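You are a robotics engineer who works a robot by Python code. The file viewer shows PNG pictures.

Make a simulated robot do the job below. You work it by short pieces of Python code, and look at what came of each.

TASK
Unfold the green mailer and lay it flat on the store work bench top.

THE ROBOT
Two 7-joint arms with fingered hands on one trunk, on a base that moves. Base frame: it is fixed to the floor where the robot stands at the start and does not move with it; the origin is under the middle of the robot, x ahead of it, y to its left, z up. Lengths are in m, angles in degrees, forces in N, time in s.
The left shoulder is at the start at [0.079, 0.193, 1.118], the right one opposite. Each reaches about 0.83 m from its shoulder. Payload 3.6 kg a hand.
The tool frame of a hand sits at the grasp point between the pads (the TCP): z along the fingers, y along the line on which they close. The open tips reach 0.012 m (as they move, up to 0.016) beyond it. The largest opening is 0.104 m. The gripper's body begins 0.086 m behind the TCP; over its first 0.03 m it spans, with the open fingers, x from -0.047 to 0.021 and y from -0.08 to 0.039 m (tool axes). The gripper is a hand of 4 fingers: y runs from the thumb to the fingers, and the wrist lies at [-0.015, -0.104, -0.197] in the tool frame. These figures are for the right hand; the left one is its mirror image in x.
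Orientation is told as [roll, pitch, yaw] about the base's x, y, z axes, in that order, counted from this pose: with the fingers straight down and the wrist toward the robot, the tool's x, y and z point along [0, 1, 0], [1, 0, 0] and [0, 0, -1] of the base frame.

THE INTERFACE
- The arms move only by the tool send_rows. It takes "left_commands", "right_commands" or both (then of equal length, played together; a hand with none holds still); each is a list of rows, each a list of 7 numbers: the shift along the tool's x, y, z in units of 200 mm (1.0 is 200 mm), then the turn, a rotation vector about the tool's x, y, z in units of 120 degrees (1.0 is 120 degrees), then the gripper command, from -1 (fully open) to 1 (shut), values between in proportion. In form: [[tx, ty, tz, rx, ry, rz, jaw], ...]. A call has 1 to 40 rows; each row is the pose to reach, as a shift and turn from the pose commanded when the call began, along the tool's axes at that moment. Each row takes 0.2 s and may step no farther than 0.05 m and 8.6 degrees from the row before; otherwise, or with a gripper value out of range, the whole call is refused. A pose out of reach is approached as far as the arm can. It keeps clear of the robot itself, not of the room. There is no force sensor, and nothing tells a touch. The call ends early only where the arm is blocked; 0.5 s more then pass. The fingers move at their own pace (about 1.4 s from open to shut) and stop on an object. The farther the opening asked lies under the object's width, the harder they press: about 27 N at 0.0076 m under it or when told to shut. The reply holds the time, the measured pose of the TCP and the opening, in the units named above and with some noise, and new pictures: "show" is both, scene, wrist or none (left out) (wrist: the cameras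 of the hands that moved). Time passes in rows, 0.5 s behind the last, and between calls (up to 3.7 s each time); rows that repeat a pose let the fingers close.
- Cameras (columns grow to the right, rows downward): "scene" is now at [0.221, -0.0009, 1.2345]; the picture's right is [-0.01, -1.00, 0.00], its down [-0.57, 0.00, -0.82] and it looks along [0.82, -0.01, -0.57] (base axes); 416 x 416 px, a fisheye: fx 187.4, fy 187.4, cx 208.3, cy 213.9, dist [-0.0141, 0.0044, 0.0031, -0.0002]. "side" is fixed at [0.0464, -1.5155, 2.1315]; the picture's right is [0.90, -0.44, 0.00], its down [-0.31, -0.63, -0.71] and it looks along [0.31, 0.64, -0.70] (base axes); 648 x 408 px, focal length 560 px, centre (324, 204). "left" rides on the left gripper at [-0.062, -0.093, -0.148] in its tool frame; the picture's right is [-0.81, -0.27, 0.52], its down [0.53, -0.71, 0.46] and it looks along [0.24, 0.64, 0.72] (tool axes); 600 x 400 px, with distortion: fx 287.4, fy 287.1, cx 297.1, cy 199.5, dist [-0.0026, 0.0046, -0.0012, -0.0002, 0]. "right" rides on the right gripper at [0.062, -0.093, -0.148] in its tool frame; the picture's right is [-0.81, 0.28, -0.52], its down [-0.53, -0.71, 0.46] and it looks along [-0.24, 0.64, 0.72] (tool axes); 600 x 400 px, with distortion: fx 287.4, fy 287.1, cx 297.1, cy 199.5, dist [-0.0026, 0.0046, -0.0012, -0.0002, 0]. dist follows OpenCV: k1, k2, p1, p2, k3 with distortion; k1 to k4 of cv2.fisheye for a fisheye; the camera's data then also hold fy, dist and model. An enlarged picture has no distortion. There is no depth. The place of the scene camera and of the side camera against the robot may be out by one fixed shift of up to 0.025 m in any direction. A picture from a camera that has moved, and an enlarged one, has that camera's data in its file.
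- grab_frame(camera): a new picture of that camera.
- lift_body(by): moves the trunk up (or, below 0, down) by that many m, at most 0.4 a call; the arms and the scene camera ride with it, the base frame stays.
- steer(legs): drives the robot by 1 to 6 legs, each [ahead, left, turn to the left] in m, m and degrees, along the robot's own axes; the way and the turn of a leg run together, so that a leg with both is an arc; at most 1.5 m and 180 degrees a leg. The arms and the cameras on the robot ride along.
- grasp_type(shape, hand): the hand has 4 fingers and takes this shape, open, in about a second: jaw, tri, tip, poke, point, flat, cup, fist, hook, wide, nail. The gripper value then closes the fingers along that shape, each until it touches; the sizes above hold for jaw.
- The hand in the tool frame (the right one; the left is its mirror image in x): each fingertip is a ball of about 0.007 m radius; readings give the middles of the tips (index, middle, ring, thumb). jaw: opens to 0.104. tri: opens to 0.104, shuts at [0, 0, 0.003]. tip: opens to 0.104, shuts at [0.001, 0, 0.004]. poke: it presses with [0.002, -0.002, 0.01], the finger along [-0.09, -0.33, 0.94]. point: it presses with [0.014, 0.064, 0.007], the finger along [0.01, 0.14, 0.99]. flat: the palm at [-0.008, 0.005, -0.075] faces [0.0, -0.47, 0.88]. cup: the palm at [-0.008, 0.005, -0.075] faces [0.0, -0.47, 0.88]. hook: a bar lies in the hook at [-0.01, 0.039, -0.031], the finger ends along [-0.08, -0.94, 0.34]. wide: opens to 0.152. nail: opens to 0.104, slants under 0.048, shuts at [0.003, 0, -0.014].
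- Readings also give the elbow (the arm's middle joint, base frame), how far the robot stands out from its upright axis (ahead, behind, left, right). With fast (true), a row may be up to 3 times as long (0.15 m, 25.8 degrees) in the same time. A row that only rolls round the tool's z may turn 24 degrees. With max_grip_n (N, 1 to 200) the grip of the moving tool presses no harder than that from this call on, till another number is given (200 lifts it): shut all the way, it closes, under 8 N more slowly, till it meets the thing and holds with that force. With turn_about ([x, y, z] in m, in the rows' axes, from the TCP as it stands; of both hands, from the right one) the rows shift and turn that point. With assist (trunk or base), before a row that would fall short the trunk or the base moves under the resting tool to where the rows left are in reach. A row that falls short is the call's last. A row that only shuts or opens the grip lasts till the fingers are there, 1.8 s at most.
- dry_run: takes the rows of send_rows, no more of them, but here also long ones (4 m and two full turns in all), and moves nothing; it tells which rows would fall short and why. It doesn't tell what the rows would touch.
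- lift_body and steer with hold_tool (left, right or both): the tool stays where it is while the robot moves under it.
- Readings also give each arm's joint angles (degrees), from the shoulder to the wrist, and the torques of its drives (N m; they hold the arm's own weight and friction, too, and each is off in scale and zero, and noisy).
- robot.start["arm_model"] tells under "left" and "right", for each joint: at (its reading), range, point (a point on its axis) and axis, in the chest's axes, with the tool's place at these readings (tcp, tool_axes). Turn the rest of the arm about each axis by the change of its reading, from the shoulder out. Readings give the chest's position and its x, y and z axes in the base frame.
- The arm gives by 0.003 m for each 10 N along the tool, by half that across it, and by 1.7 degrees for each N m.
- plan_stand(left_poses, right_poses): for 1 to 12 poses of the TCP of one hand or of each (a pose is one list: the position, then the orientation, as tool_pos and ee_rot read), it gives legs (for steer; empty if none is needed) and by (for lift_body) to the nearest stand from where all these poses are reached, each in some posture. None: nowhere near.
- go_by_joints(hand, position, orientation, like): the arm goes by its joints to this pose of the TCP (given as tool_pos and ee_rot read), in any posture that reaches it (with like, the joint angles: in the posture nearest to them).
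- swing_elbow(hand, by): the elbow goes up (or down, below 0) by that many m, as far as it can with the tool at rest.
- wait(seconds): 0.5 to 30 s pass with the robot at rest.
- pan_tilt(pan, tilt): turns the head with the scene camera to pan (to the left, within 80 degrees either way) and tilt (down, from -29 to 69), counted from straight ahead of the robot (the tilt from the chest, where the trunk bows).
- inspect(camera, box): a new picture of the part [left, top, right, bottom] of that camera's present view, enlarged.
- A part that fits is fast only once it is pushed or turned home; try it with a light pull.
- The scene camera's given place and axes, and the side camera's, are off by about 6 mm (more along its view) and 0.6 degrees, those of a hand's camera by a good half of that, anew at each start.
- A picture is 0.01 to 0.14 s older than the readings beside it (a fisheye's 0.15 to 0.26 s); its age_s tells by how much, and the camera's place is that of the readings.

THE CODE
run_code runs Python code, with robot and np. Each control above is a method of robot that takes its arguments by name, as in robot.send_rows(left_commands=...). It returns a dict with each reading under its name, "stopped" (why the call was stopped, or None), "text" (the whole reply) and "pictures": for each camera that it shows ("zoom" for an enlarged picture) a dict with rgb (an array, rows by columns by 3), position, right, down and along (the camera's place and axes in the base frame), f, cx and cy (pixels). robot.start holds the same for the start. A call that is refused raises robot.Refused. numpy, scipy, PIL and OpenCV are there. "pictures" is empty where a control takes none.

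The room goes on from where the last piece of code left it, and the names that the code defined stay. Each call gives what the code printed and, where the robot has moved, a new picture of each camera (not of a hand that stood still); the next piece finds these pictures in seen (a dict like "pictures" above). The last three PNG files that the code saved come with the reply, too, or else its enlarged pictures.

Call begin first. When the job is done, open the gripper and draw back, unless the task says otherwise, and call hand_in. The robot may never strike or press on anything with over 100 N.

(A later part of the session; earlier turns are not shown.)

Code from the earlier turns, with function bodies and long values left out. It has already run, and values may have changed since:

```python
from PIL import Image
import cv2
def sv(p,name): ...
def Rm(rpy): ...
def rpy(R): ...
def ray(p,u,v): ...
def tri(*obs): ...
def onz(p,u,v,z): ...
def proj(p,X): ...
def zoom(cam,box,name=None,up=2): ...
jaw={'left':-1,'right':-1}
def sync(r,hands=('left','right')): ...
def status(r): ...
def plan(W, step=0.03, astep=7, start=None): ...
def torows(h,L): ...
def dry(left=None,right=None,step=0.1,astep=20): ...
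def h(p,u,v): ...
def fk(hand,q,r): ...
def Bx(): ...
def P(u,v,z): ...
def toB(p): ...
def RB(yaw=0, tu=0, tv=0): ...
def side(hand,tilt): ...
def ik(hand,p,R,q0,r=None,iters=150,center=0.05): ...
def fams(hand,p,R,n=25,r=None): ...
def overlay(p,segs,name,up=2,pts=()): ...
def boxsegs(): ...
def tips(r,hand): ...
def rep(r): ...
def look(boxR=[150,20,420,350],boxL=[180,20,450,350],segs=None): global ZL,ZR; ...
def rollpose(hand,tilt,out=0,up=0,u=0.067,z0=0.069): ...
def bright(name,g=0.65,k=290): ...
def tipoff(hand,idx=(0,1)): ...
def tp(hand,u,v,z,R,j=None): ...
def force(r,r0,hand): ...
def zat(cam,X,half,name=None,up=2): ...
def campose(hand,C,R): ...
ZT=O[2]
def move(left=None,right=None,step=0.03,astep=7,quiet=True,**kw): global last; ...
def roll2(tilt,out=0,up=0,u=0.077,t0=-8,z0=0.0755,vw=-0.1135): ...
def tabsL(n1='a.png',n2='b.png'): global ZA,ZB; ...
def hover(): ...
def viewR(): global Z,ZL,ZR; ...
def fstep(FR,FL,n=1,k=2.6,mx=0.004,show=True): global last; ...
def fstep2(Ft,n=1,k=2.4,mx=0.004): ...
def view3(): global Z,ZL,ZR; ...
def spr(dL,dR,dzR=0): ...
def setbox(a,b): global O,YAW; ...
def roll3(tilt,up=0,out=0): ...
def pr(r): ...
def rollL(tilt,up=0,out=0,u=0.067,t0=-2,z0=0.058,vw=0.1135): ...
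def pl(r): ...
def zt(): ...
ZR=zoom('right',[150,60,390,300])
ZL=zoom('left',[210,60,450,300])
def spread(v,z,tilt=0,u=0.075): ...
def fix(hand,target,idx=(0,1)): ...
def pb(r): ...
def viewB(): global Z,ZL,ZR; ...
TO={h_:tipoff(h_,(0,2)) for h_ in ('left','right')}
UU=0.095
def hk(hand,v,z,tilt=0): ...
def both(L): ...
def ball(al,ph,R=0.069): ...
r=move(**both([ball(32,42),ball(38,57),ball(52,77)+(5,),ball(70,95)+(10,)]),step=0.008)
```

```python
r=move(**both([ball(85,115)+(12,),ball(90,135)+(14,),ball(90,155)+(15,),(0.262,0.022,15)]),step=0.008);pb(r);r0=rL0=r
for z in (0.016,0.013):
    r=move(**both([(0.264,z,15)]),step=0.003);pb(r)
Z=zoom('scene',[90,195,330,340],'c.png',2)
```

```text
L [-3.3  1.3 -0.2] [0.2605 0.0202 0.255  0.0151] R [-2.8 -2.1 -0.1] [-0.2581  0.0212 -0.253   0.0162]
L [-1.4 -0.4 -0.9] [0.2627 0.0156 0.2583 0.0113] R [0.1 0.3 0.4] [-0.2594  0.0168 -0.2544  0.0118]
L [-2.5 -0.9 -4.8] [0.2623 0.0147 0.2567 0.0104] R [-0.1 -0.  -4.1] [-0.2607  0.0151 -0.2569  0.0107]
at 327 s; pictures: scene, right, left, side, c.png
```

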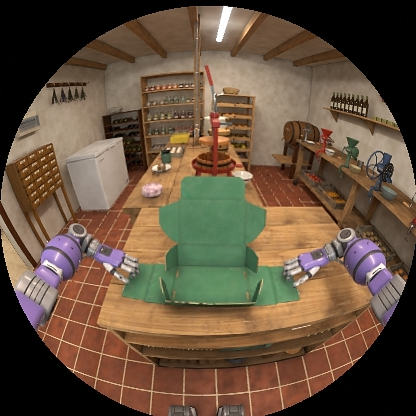

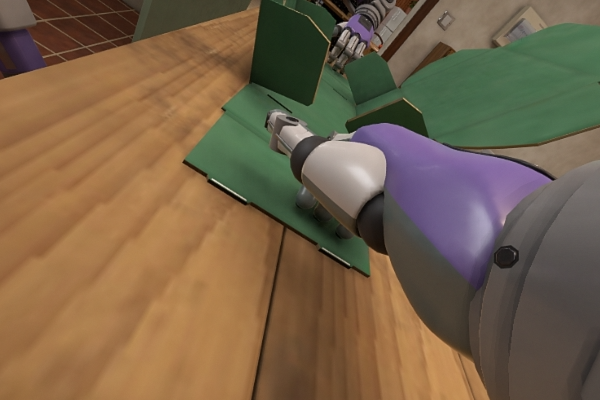

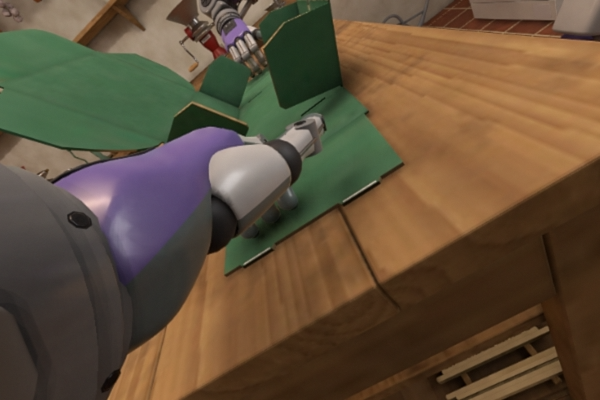

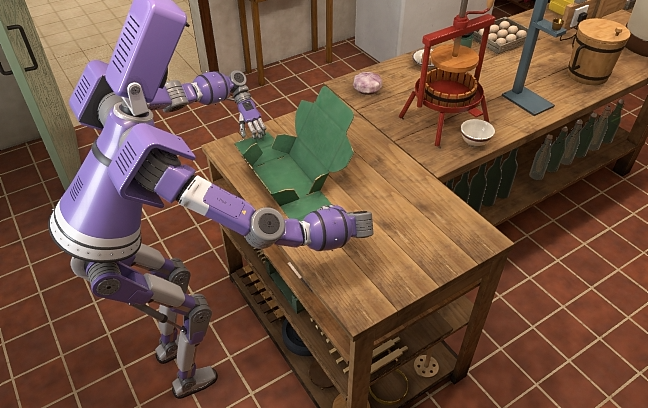

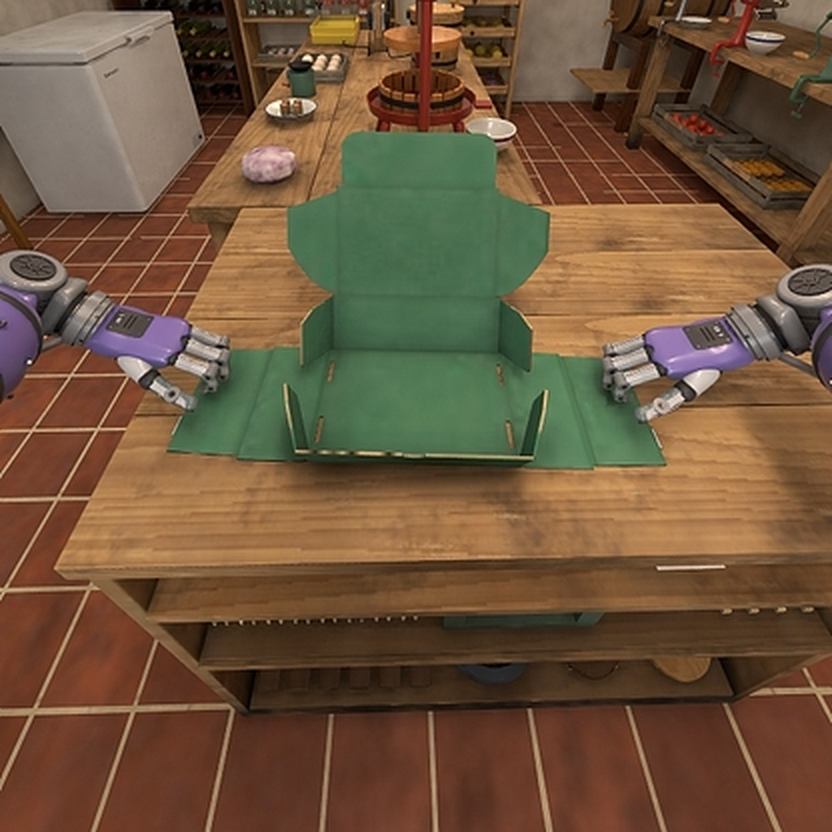

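```python
O0=np.array([0.484,-0.094,ZT]);YAW=6.8;O=O0.copy();O=P(0.008,-0.045,0)
r=move(**both([(0.264,0.013,15)]),step=0.004,astep=1);pb(r)
r=robot.wait(seconds=3)
r=move(**both([(0.264,0.03,15),(0.27,0.06,15),(0.29,0.12,15)]),step=0.01);sync(r)
r=robot.wait(seconds=1.5)
Z=zoom('scene',[90,195,330,340],'c.png',2)
ZS=zoom('side',[210,70,380,240],'a.png',2)
```

```text
EXTRA {'right hand out of reach, approached as far as the arm can': 'row 7 (row 7: the arm is stretched; short by 0.004 m and 0.0 degrees)'}
SHORT/STOP None
t 328.6 stopped None
left [0.547  0.1604 0.811 ] [  0.3 -15.6 -83.2] gap 0.04 err [0. 0. 0.] q [72.5, 34.9, -31.4, 41.9, -81.9, 91.2, 78.7]
right [ 0.6135 -0.4143  0.8114] [ -0.1 -15.6  96.9] gap 0.0399 err [0. 0. 0.] q [87.1, 30.7, -45.6, 10.7, 104.3, -96.6, -119.8]
L [ 2.1 -1.  -5.1] [0.2628 0.015  0.2579 0.011 ] R [-0.3  3.2 -7.1] [-0.2604  0.0159 -0.2558  0.0097]
at 336 s; pictures: scene, right, left, side, c.png, a.png
```

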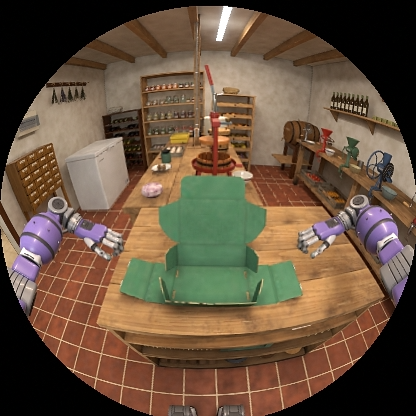

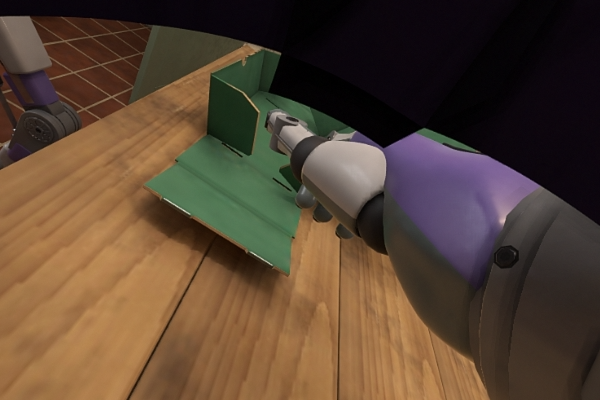

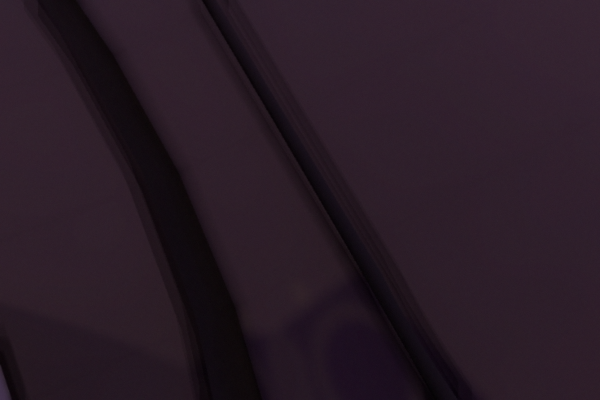

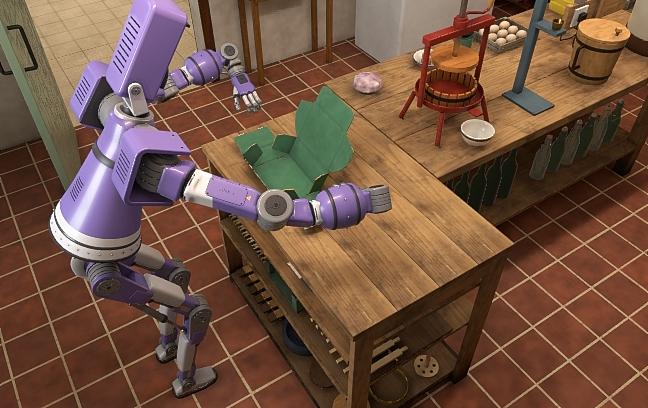

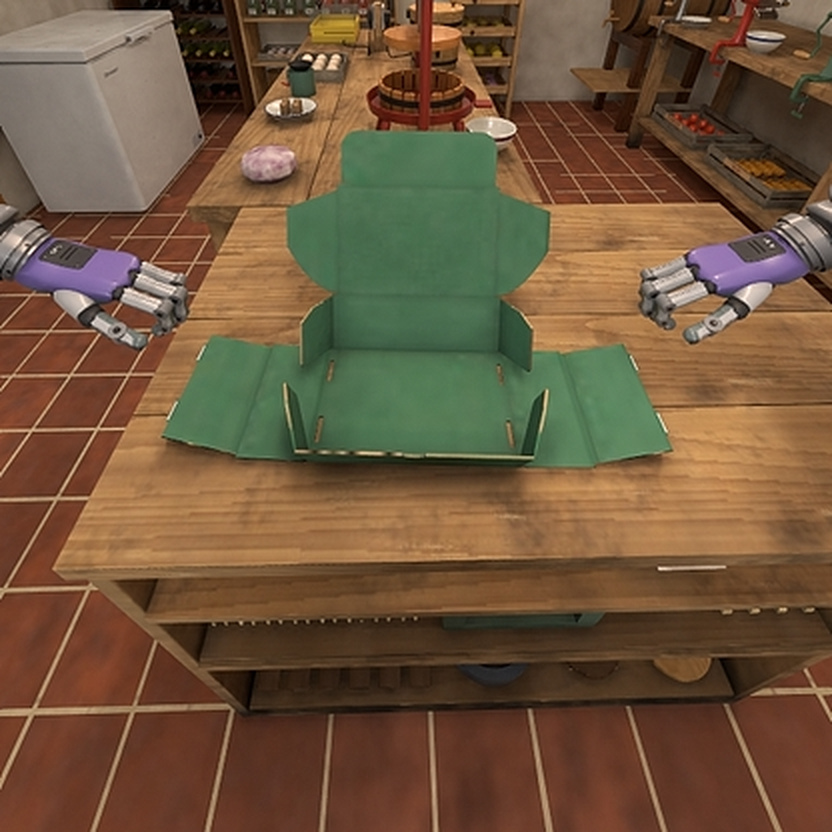

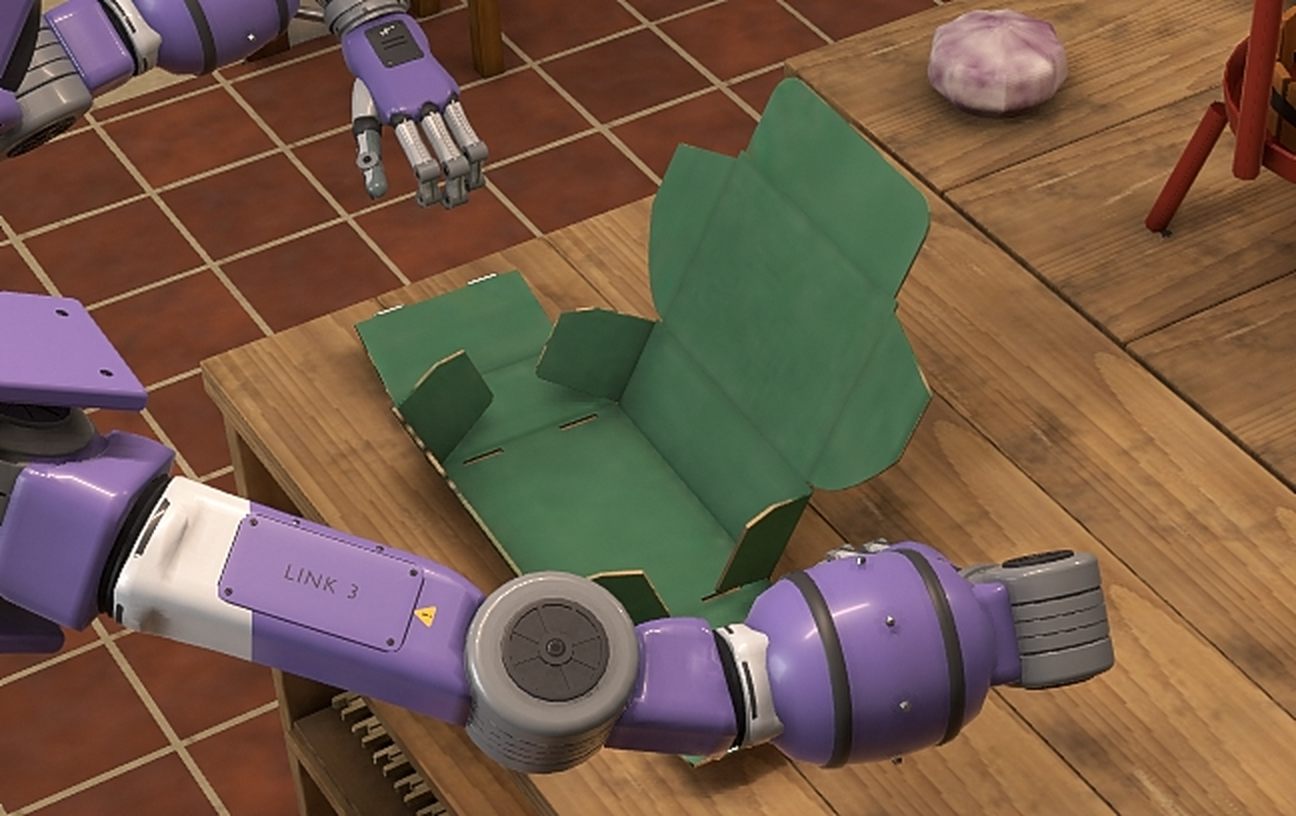

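```python
r=move(left=[(P(0.0,0.40,0.22),RB(-60,-10))],right=[(P(0.02,-0.28,0.20),RB(50,10))]);sync(r)
p=P(0.0,0.40,0.22);R=RB(-60,-10)
q,e,m,el=ik('left',p,R,[60,80,-22,80,124,-87,-64]);print(q.round(),e,m)
r=robot.go_by_joints(hand='left',position=list(p),orientation=list(rpy(R)),like=list(q));sync(r);last=r;status(r)
r=move(left=[(P(0.0,0.26,0.26),RB(-35,-5))],right=[(P(0.0,-0.26,0.26),RB(35,5))])
r=robot.lift_body(by=-0.07);sync(r);last=r;print(r['chest position'],r['stands out'])
for hand in ('left','right'):
    r=robot.grasp_type(shape='point',hand=hand);jaw[hand]=-1
last=r;sync(r);print(r['left_fingertips'],r['right_fingertips']);status(r)
```

```text
[ 60.  77. -19.  89. 118. -82. -52.] 8.467955926650853e-16 32.897003906678336
t 342.8 stopped None
left [0.4506 0.2599 1.0412] [ -5.1  -8.7 -52.9] gap 0.04 err [0. 0. 0.] q [58.2, 75.6, -16.2, 88.7, 116.9, -83.1, -51.6]
right [ 0.5491 -0.4153  1.018 ] [ 6.3 -7.5 56.4] gap 0.0399 err [0. 0. 0.] q [70.5, 77.6, -38.0, 101.6, 111.6, -64.0, -33.3]
[0.1046, -0.1593, 1.1389] [0.534, 0.27, 0.556, 0.567]
[[-0.014, 0.0624, 0.0009], [0.0096, -0.0076, -0.0568], [0.0252, -0.0098, -0.0631], [-0.0182, 0.0309, -0.0273]] [[0.0136, 0.0665, -0.0014], [-0.0088, -0.0079, -0.0518], [-0.025, -0.0097, -0.0578], [0.0192, 0.034, -0.0279]]
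t 348.8 stopped None
left [0.4651 0.1201 1.0095] [ -4.1  -2.9 -27.9] gap 0.0958 err [0. 0. 0.] q [71.7, 68.2, -16.3, 124.3, 86.9, -80.9, 11.2]
right [ 0.529  -0.3914  1.0124] [ 4.1 -3.1 41.5] gap 0.0 err [0. 0. 0.] q [66.7, 77.2, -14.2, 118.8, 95.0, -74.3, 1.2]
at 349 s; pictures: scene, right, left, side
```

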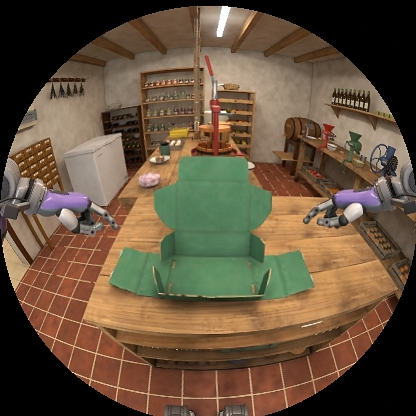

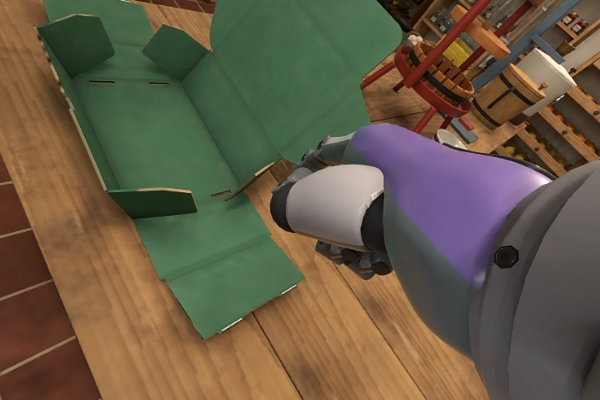

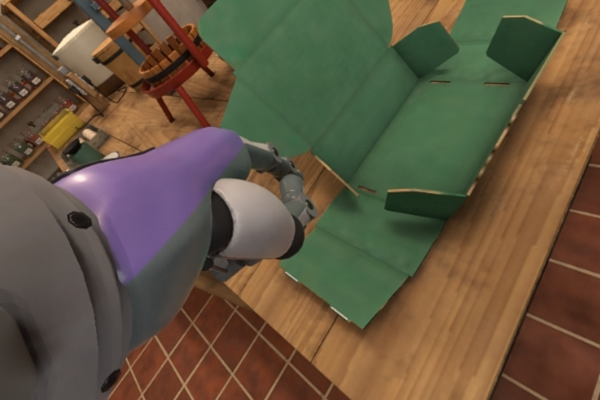

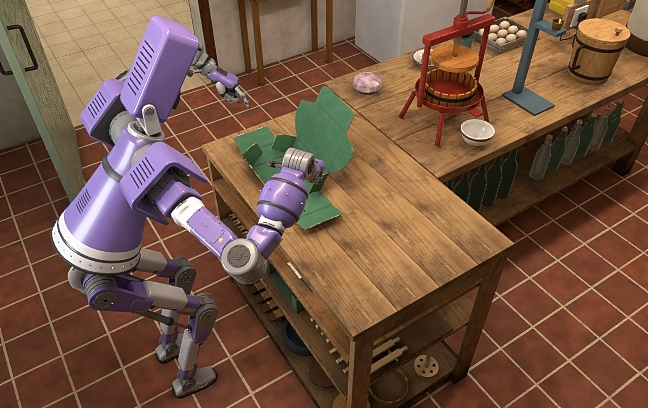

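```python
ZR=zoom('right',[20,0,320,345],'a.png');ZL=zoom('left',[270,0,580,340],'b.png')
```

```text
at 349 s; pictures: a.png, b.png
```

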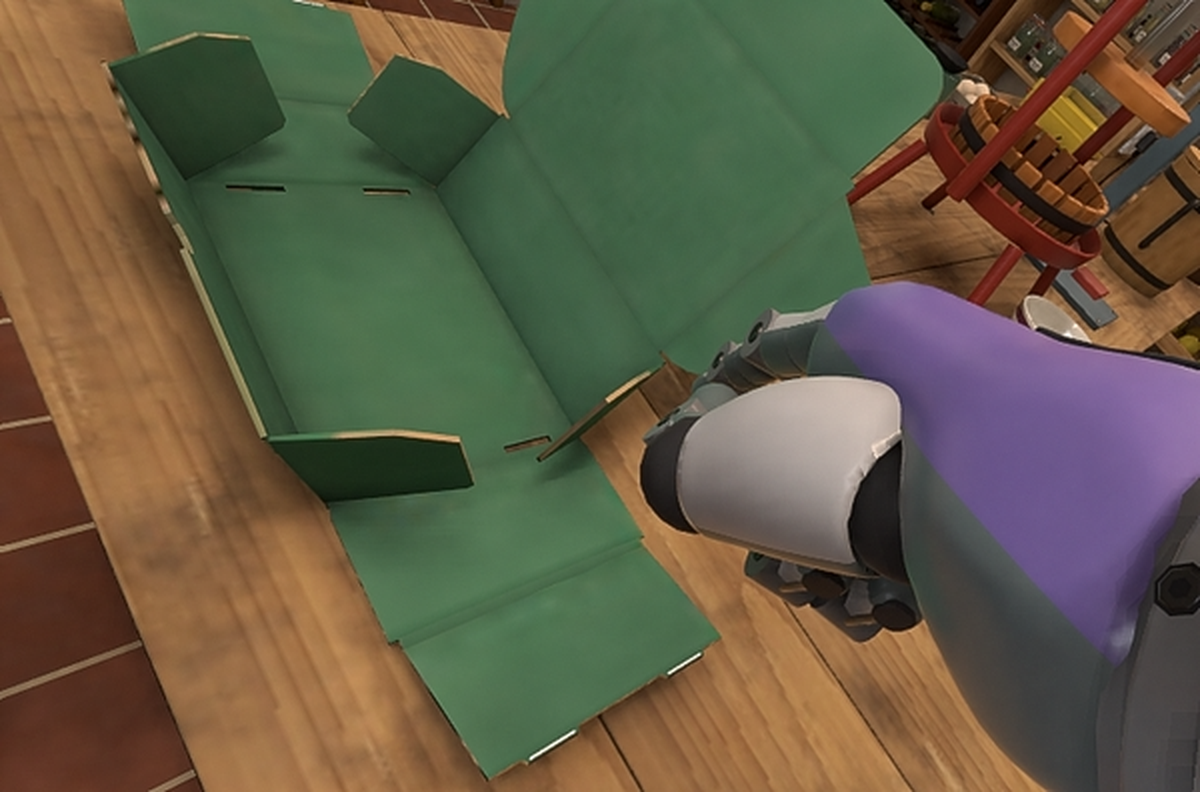

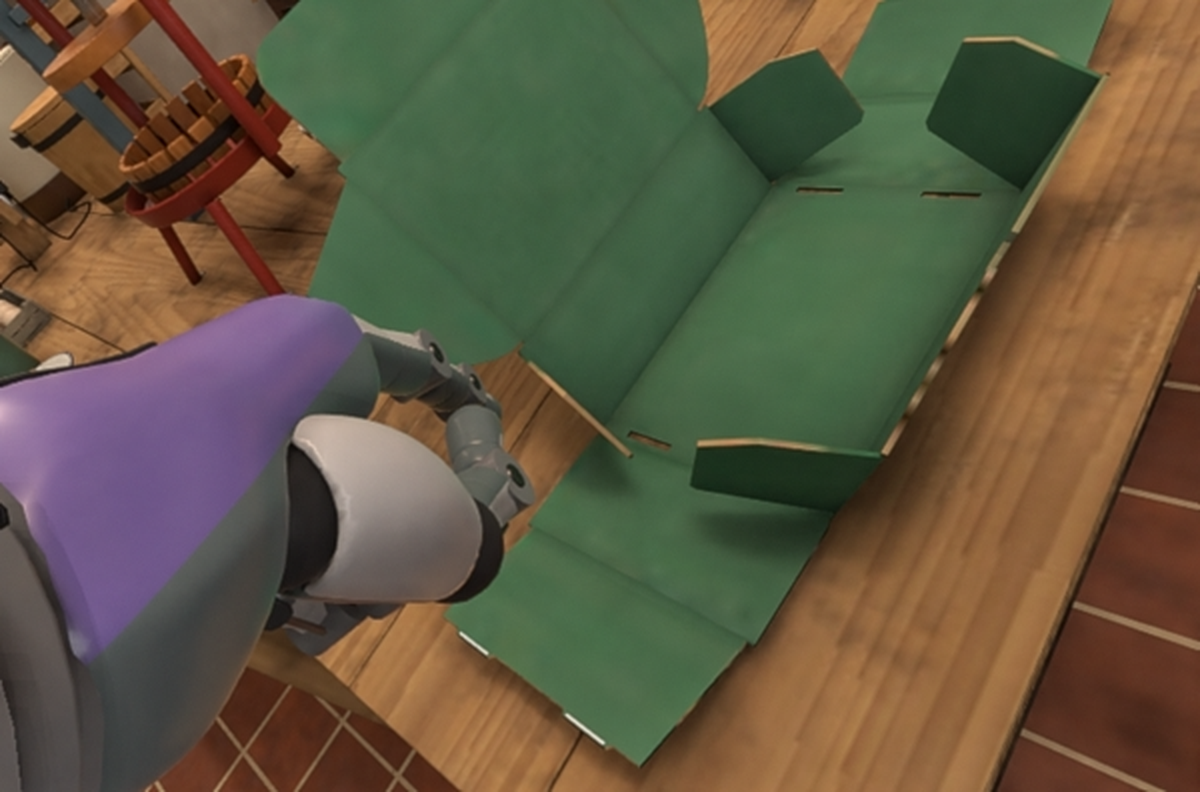

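```python
pts={'front top L':((106,64),(884,455)),'front top R':((265,437),(1104,76)),
'earFL far top':((249,38),(697,444)),'earFL far bot':((285,122),(692,485)),'earFR far top':((459,439),(964,40)),'earFR far bot':((473,485),(927,124)),
'back top L':((503,116),(520,350)),'back top R':((660,366),(706,107)),'earBL far bot':((349,117),(630,456)),'earBR far bot':((539,459),(863,115)),
'base BL':((437,187),(612,420)),'base BR':((575,428),(773,183)),'slot BL front':((363,190),(670,446)),'slot BR front':((505,451),(843,190)),'tuck L?':((850,195),(690,-50))}
for k,(a,b) in pts.items():
    X,e=tri(h(ZR,*a),h(ZL,*b));print(k,toB(X),e)
print(toB(onz(ZR,329/2,506/2,0.818)),toB(onz(ZL,835/2,514/2,0.818)),toB(onz(ZR,188/2,180/2,0.818)),toB(onz(ZL,1021/2,190/2,0.818)))
print('table edge',toB(onz(ZL,1000/2,790/2,0.816)),toB(onz(ZL,1199/2,275/2,0.816)),toB(onz(ZR,200/2,790/2,0.816)),toB(onz(ZR,0,285/2,0.816)))
```

```text
front top L [-0.0412  0.1228  0.0724] [0.0009, 0.0009]
front top R [-0.051  -0.1053  0.0717] [0.0001, 0.0001]
earFL far top [0.0282 0.1456 0.0805] [0.0009, 0.0009]
earFL far bot [0.0467 0.1436 0.0297] [0.0013, 0.0013]
earFR far top [ 0.0162 -0.1341  0.0797] [0.0004, 0.0004]
earFR far bot [ 0.0348 -0.1356  0.0285] [0.0004, 0.0004]
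back top L [0.1739 0.1107 0.0684] [0.0011, 0.0011]
back top R [ 0.1636 -0.1153  0.0658] [0.0001, 0.0001]
earBL far bot [0.0843 0.1422 0.037 ] [0.0014, 0.0014]
earBR far bot [ 0.0719 -0.1369  0.0366] [0.0006, 0.0006]
base BL [0.1328 0.1081 0.0077] [0.0038, 0.0038]
base BR [ 0.1248 -0.1106  0.0062] [0.001, 0.001]
slot BL front [0.0852 0.1126 0.0033] [0.0006, 0.0006]
slot BR front [ 0.076  -0.1092  0.0014] [0.0006, 0.0006]
tuck L? [ 0.1708 -0.1331  0.1874] [0.0321, 0.0321]
[-0.0228 -0.1076 -0.0025] [-0.0143  0.1198 -0.0025] [-0.0097  0.1295 -0.0025] [-0.0216 -0.1144 -0.0025]
table edge [-0.1122  0.2084 -0.0045] [-0.1081 -0.0598 -0.0045] [-0.1091 -0.2072 -0.0045] [-0.1069  0.0589 -0.0045]
at 349 s; pictures: none, as the robot has not moved
```

```python
O=P(-0.021,0.006,0);YAW=6.8-2.4
for hand in ('left','right'):
    r=robot.grasp_type(shape='tip',hand=hand);jaw[hand]=-1
last=r;sync(r)
r=move(left=[(None,None,1)],right=[(None,None,1)],max_grip_n=12);print(r['left_fingertips'],r['right_fingertips'])
TO={h_:tipoff(h_,(0,3)) for h_ in ('left','right')}
def earpt(front,s,lean,psi,R=0.053,w=0.052,off=0.009):
    l=np.radians(lean);p=np.radians(psi);k=-1 if front else 1
    wv=np.array([k*np.sin(l),0,np.cos(l)]);n=np.array([-k*np.cos(l),0,np.sin(l)]);e=np.array([0,s,0.])
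    A=np.array([0.001 if front else 0.151,s*0.114,0.002])+w*wv
    return A+R*(np.cos(p)*e+np.sin(p)*n)+off*(-np.sin(p)*e+np.cos(p)*n)
for ps in (95,70,30,0,-12): print(ps,earpt(True,-1,19,ps).round(3),earpt(False,-1,30,ps).round(3))
RH={'left':RB(-80,-5),'right':RB(80,5,-8)}
s0=earpt(True,-1,19,100)
r=move(left=[tp('left',0.07,0.02,0.13,RH['left'])],right=[tp('right',s0[0],s0[1],0.13,RH['right'])])
print(fix('left',(0.07,0.02,0.13),(0,3)),fix('right',(s0[0],s0[1],0.13),(0,3)))
rL0=r0=move(left=[tp('left',0.07,0.02,0.022,RH['left'])],right=[tp('right',*s0,RH['right'])],step=0.02)
r=move(left=[tp('left',0.07,0.02,0.007,RH['left'])],step=0.004);print(force(r,rL0,'left'),tips(r,'left')[[0,3]])
r=move(right=[tp('right',*earpt(True,-1,19,ps),RH['right']) for ps in range(90,-1,-10)],step=0.008)
Z=zoom('scene',[140,215,320,340],'c.png',2)
ZL=zoom('left',[180,0,480,200],'b.png')
```

```text
[[-0.0018, 0.0029, 0.004], [0.0082, -0.0037, -0.0466], [0.0246, -0.0072, -0.0548], [0.0, -0.0095, 0.004]] [[0.0016, 0.0033, 0.0042], [-0.0085, -0.0039, -0.0471], [-0.0255, -0.0077, -0.0559], [0.0003, -0.0081, 0.0039]]
95 [ 0.033 -0.1    0.068] [ 0.132 -0.1    0.073]
70 [ 0.034 -0.124  0.068] [ 0.131 -0.124  0.073]
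30 [ 0.016 -0.155  0.062] [ 0.147 -0.155  0.064]
0 [-0.007 -0.167  0.054] [ 0.169 -0.167  0.052]
-12 [-0.018 -0.168  0.05 ] [ 0.179 -0.168  0.046]
[-0.00045 -0.00535  0.00105] [-4.39310348e-05 -3.46662319e-03 -7.00000000e-04]
[  0.2  -4.1 -12.5] [[0.0704 0.021  0.0108]
 [0.0715 0.0305 0.0116]]
at 364 s; pictures: scene, right, left, side, c.png, b.png
```

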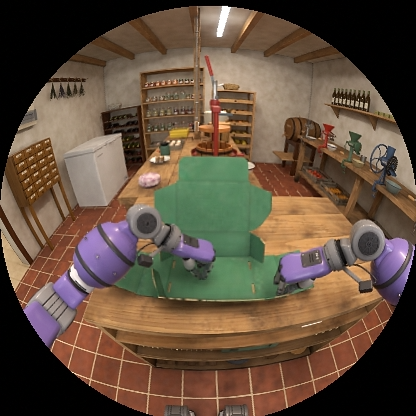

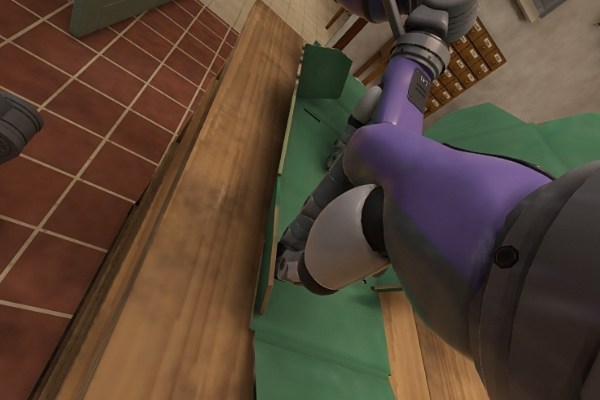

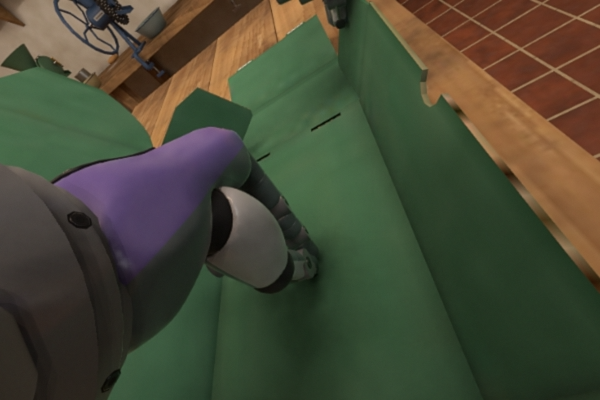

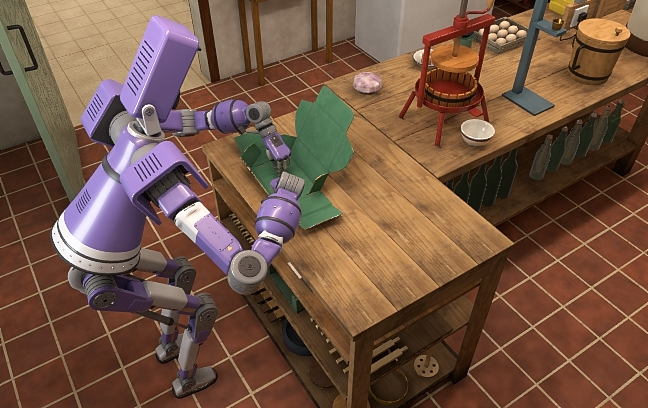

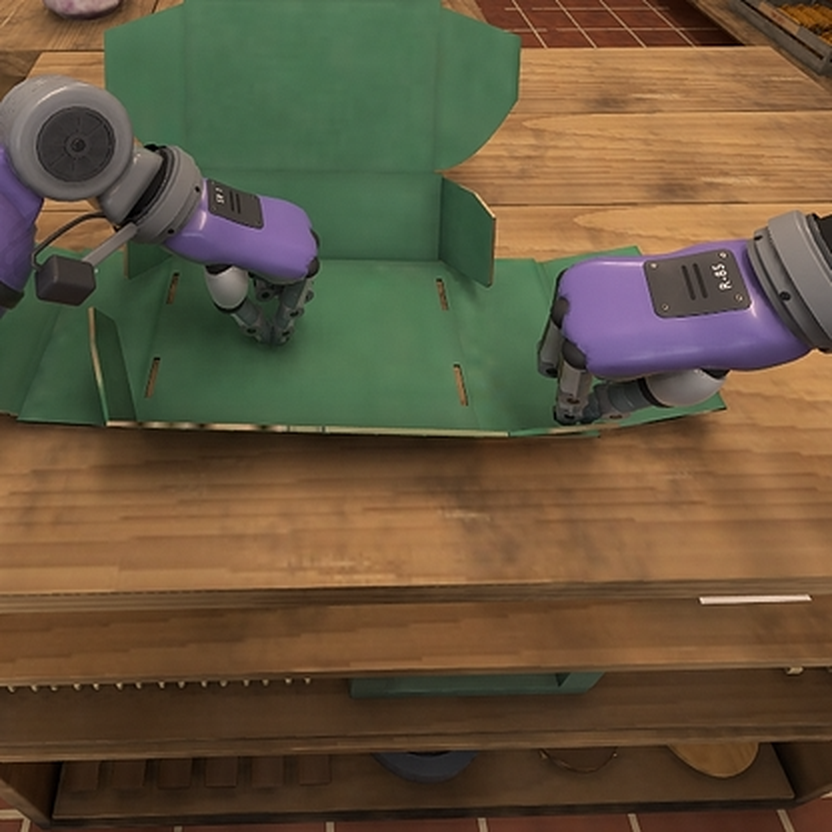

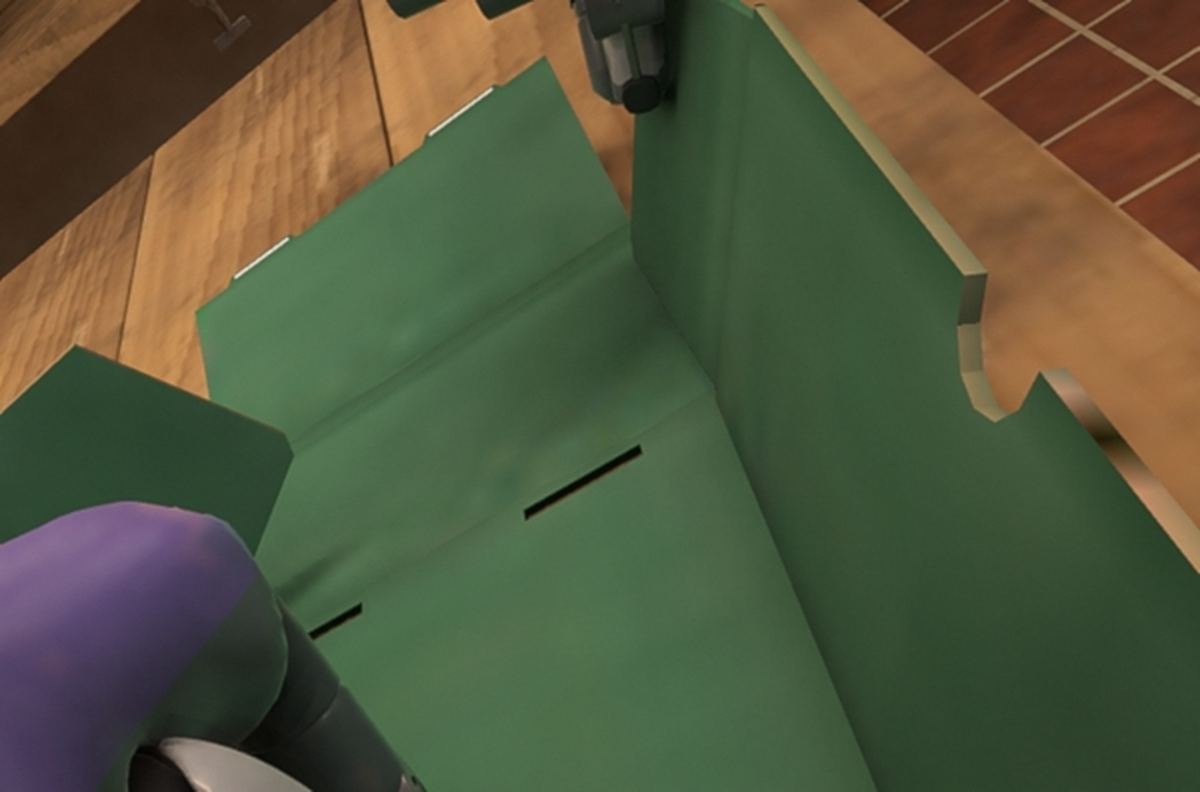

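```python
def strip(name,box=[140,262,320,322]):
    p=zoom('scene',box);return p
def crop(p,y0,y1): return cv2.resize(p['rgb'],None,fx=3,fy=3,interpolation=cv2.INTER_CUBIC)[y0*3:y1*3]
r=move(right=[tp('right',*earpt(True,-1,19,ps),RH['right']) for ps in (-10,-20,-26)],step=0.006)
p1=strip('')
r=move(right=[tp('right',*earpt(True,-1,19,ps),RH['right']) for ps in (-10,10,30)],step=0.008);r=robot.wait(seconds=0.5)
p2=strip('')
Image.fromarray(np.vstack([crop(p1,130,290),crop(p2,130,290)])).save('a.png')
```

```text
at 369 s; pictures: scene, right, side, a.png
```

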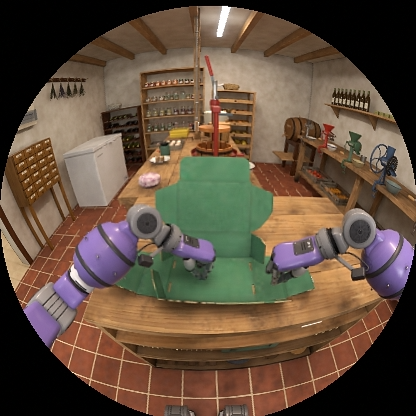

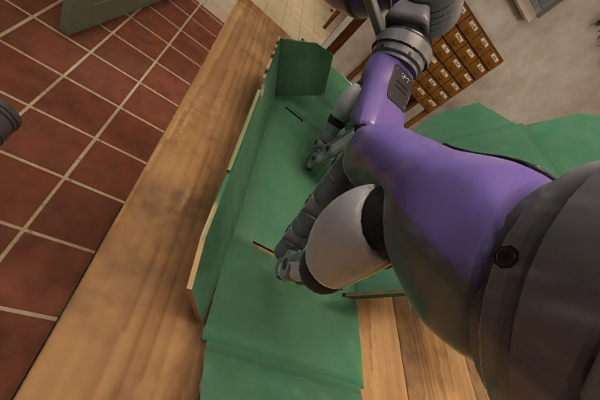

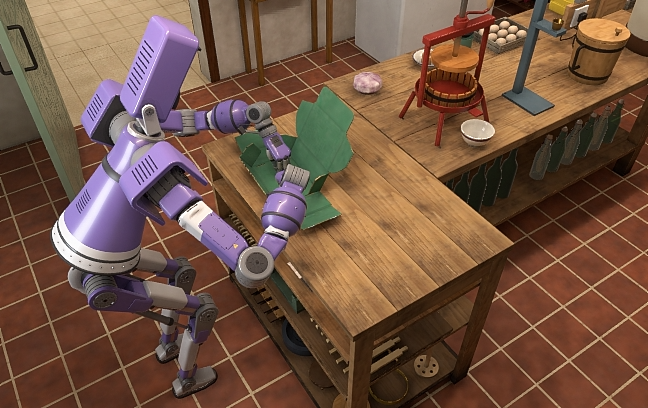

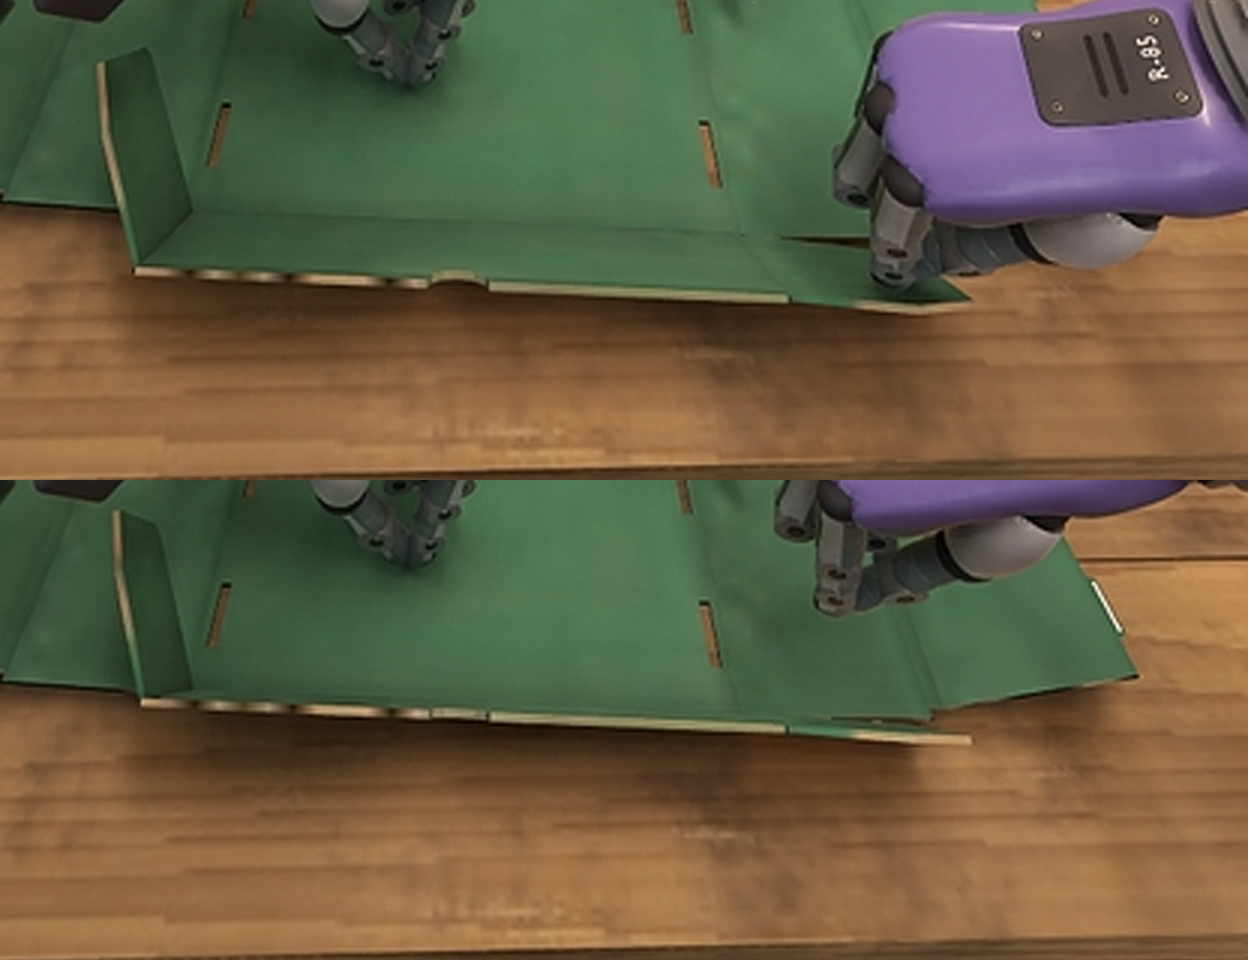

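```python
RHb=RB(85,5,5)
s0=earpt(False,-1,30,100)
dry(right=[tp('right',0.06,-0.11,0.11,RHb),tp('right',*s0,RHb),tp('right',*earpt(False,-1,30,-25),RHb)])
r=move(right=[tp('right',0.03,-0.14,0.115,RH['right']),tp('right',s0[0]-0.012,s0[1],0.115,RHb),tp('right',s0[0]-0.012,s0[1],s0[2],RHb)],step=0.02)
r=move(right=[tp('right',*earpt(False,-1,30,ps),RHb) for ps in range(90,-11,-10)],step=0.008)
Z=zoom('scene',[170,190,320,320],'c.png',2)
ZS=zoom('side',[230,80,370,220],'a.png',2)
ZR=zoom('right',[150,0,600,400],'b.png',2)
```

```text
every row is in reach
right fingertips at the last pose, as now bent (base frame): [[0.674, -0.279, 0.86], [0.691, -0.289, 0.914], [0.707, -0.293, 0.919], [0.679, -0.288, 0.86]]
at 377 s; pictures: scene, right, side, c.png, a.png, b.png
```

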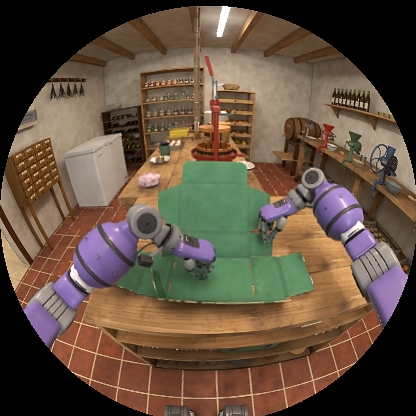

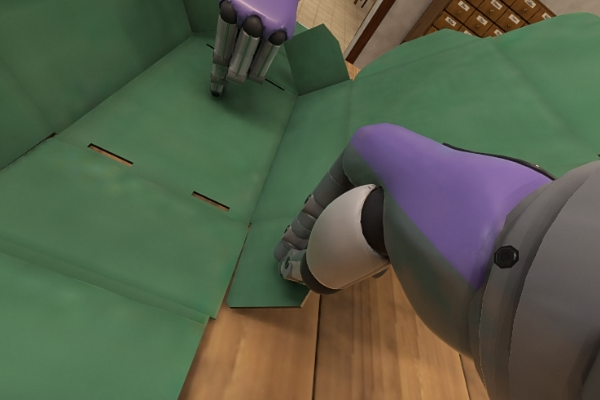

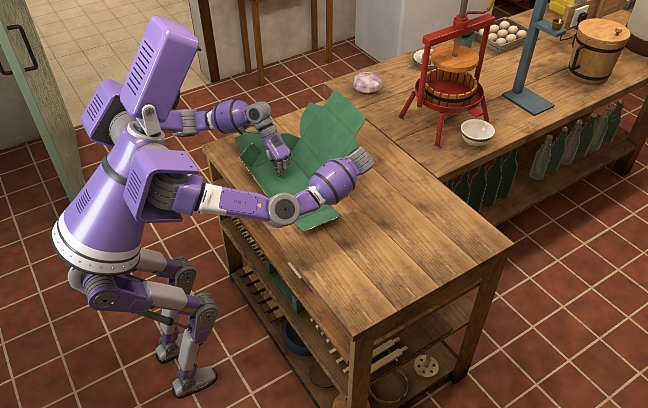

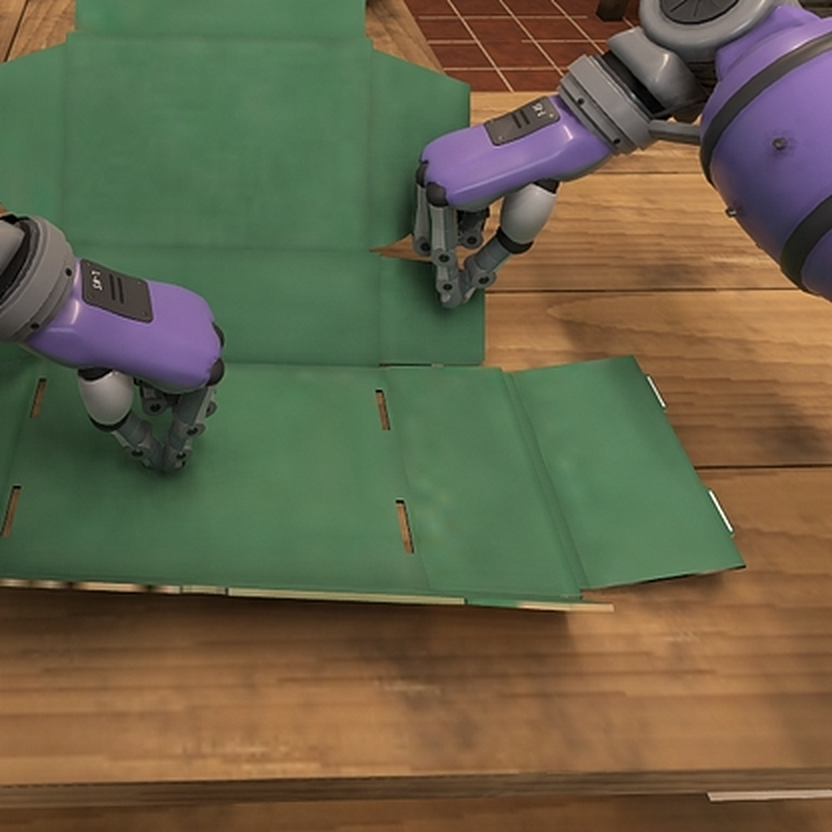

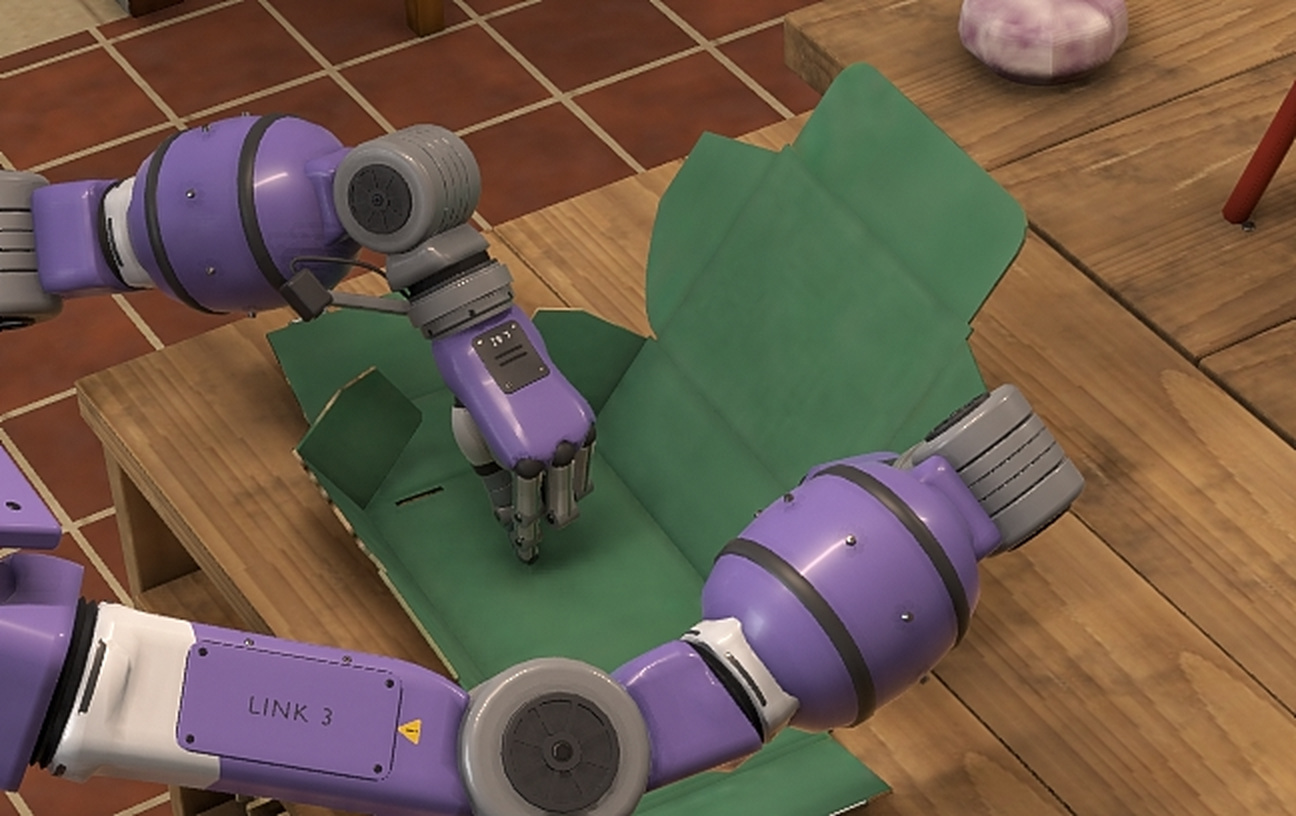

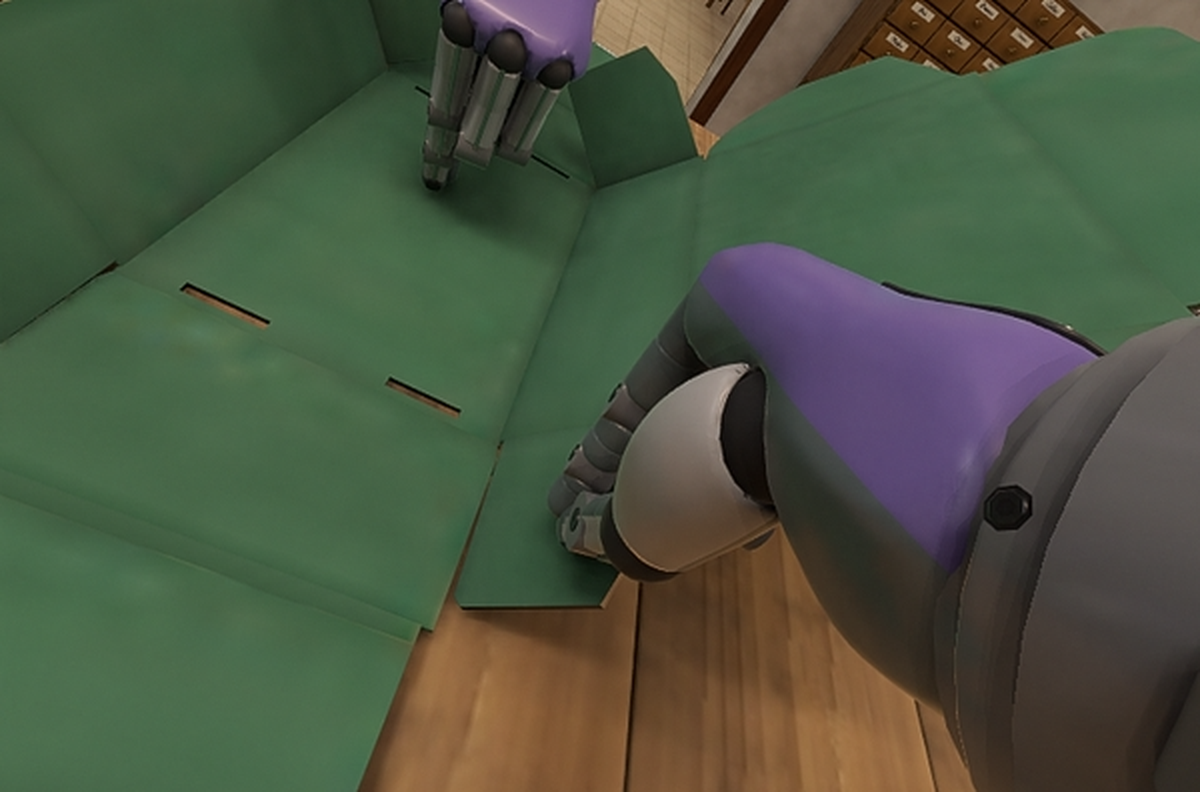

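```python
r=move(right=[tp('right',*earpt(False,-1,30,ps),RHb) for ps in (-18,-24)],step=0.006)
r=move(right=[tp('right',0.15,-0.16,0.09,RHb),tp('right',0.10,-0.13,0.13,RB(80,5))],step=0.015)
RH={'left':RB(-80,-5,-8),'right':RB(80,5)}
s0=earpt(True,1,27,100)
r=move(left=[tp('left',0.07,0.02,0.03,RB(-80,-5)),tp('left',0.06,0.04,0.125,RB(-80,-5)),tp('left',s0[0]+0.004,s0[1],0.125,RH['left'])],step=0.02)
print(fix('left',(s0[0]+0.004,s0[1],0.125),(0,3)),fix('right',(0.10,-0.13,0.13),(0,3)))
r=move(right=[tp('right',0.07,-0.02,0.12,RH['right'])]);r0=move(right=[tp('right',0.07,-0.02,0.022,RH['right'])],step=0.02)
r=move(right=[tp('right',0.07,-0.02,0.008,RH['right'])],step=0.004);print(force(r,r0,'right'))
ZR=zoom('right',[150,0,450,200],'b.png',2)
Z=zoom('scene',[100,190,320,330],'c.png',2)
```

```text
[ 0.00109408  0.00456662 -0.0004    ] [0.0015  0.00095 0.00025]
[ 1.3  2.6 -8.3]
at 387 s; pictures: scene, right, left, side, b.png, c.png
```

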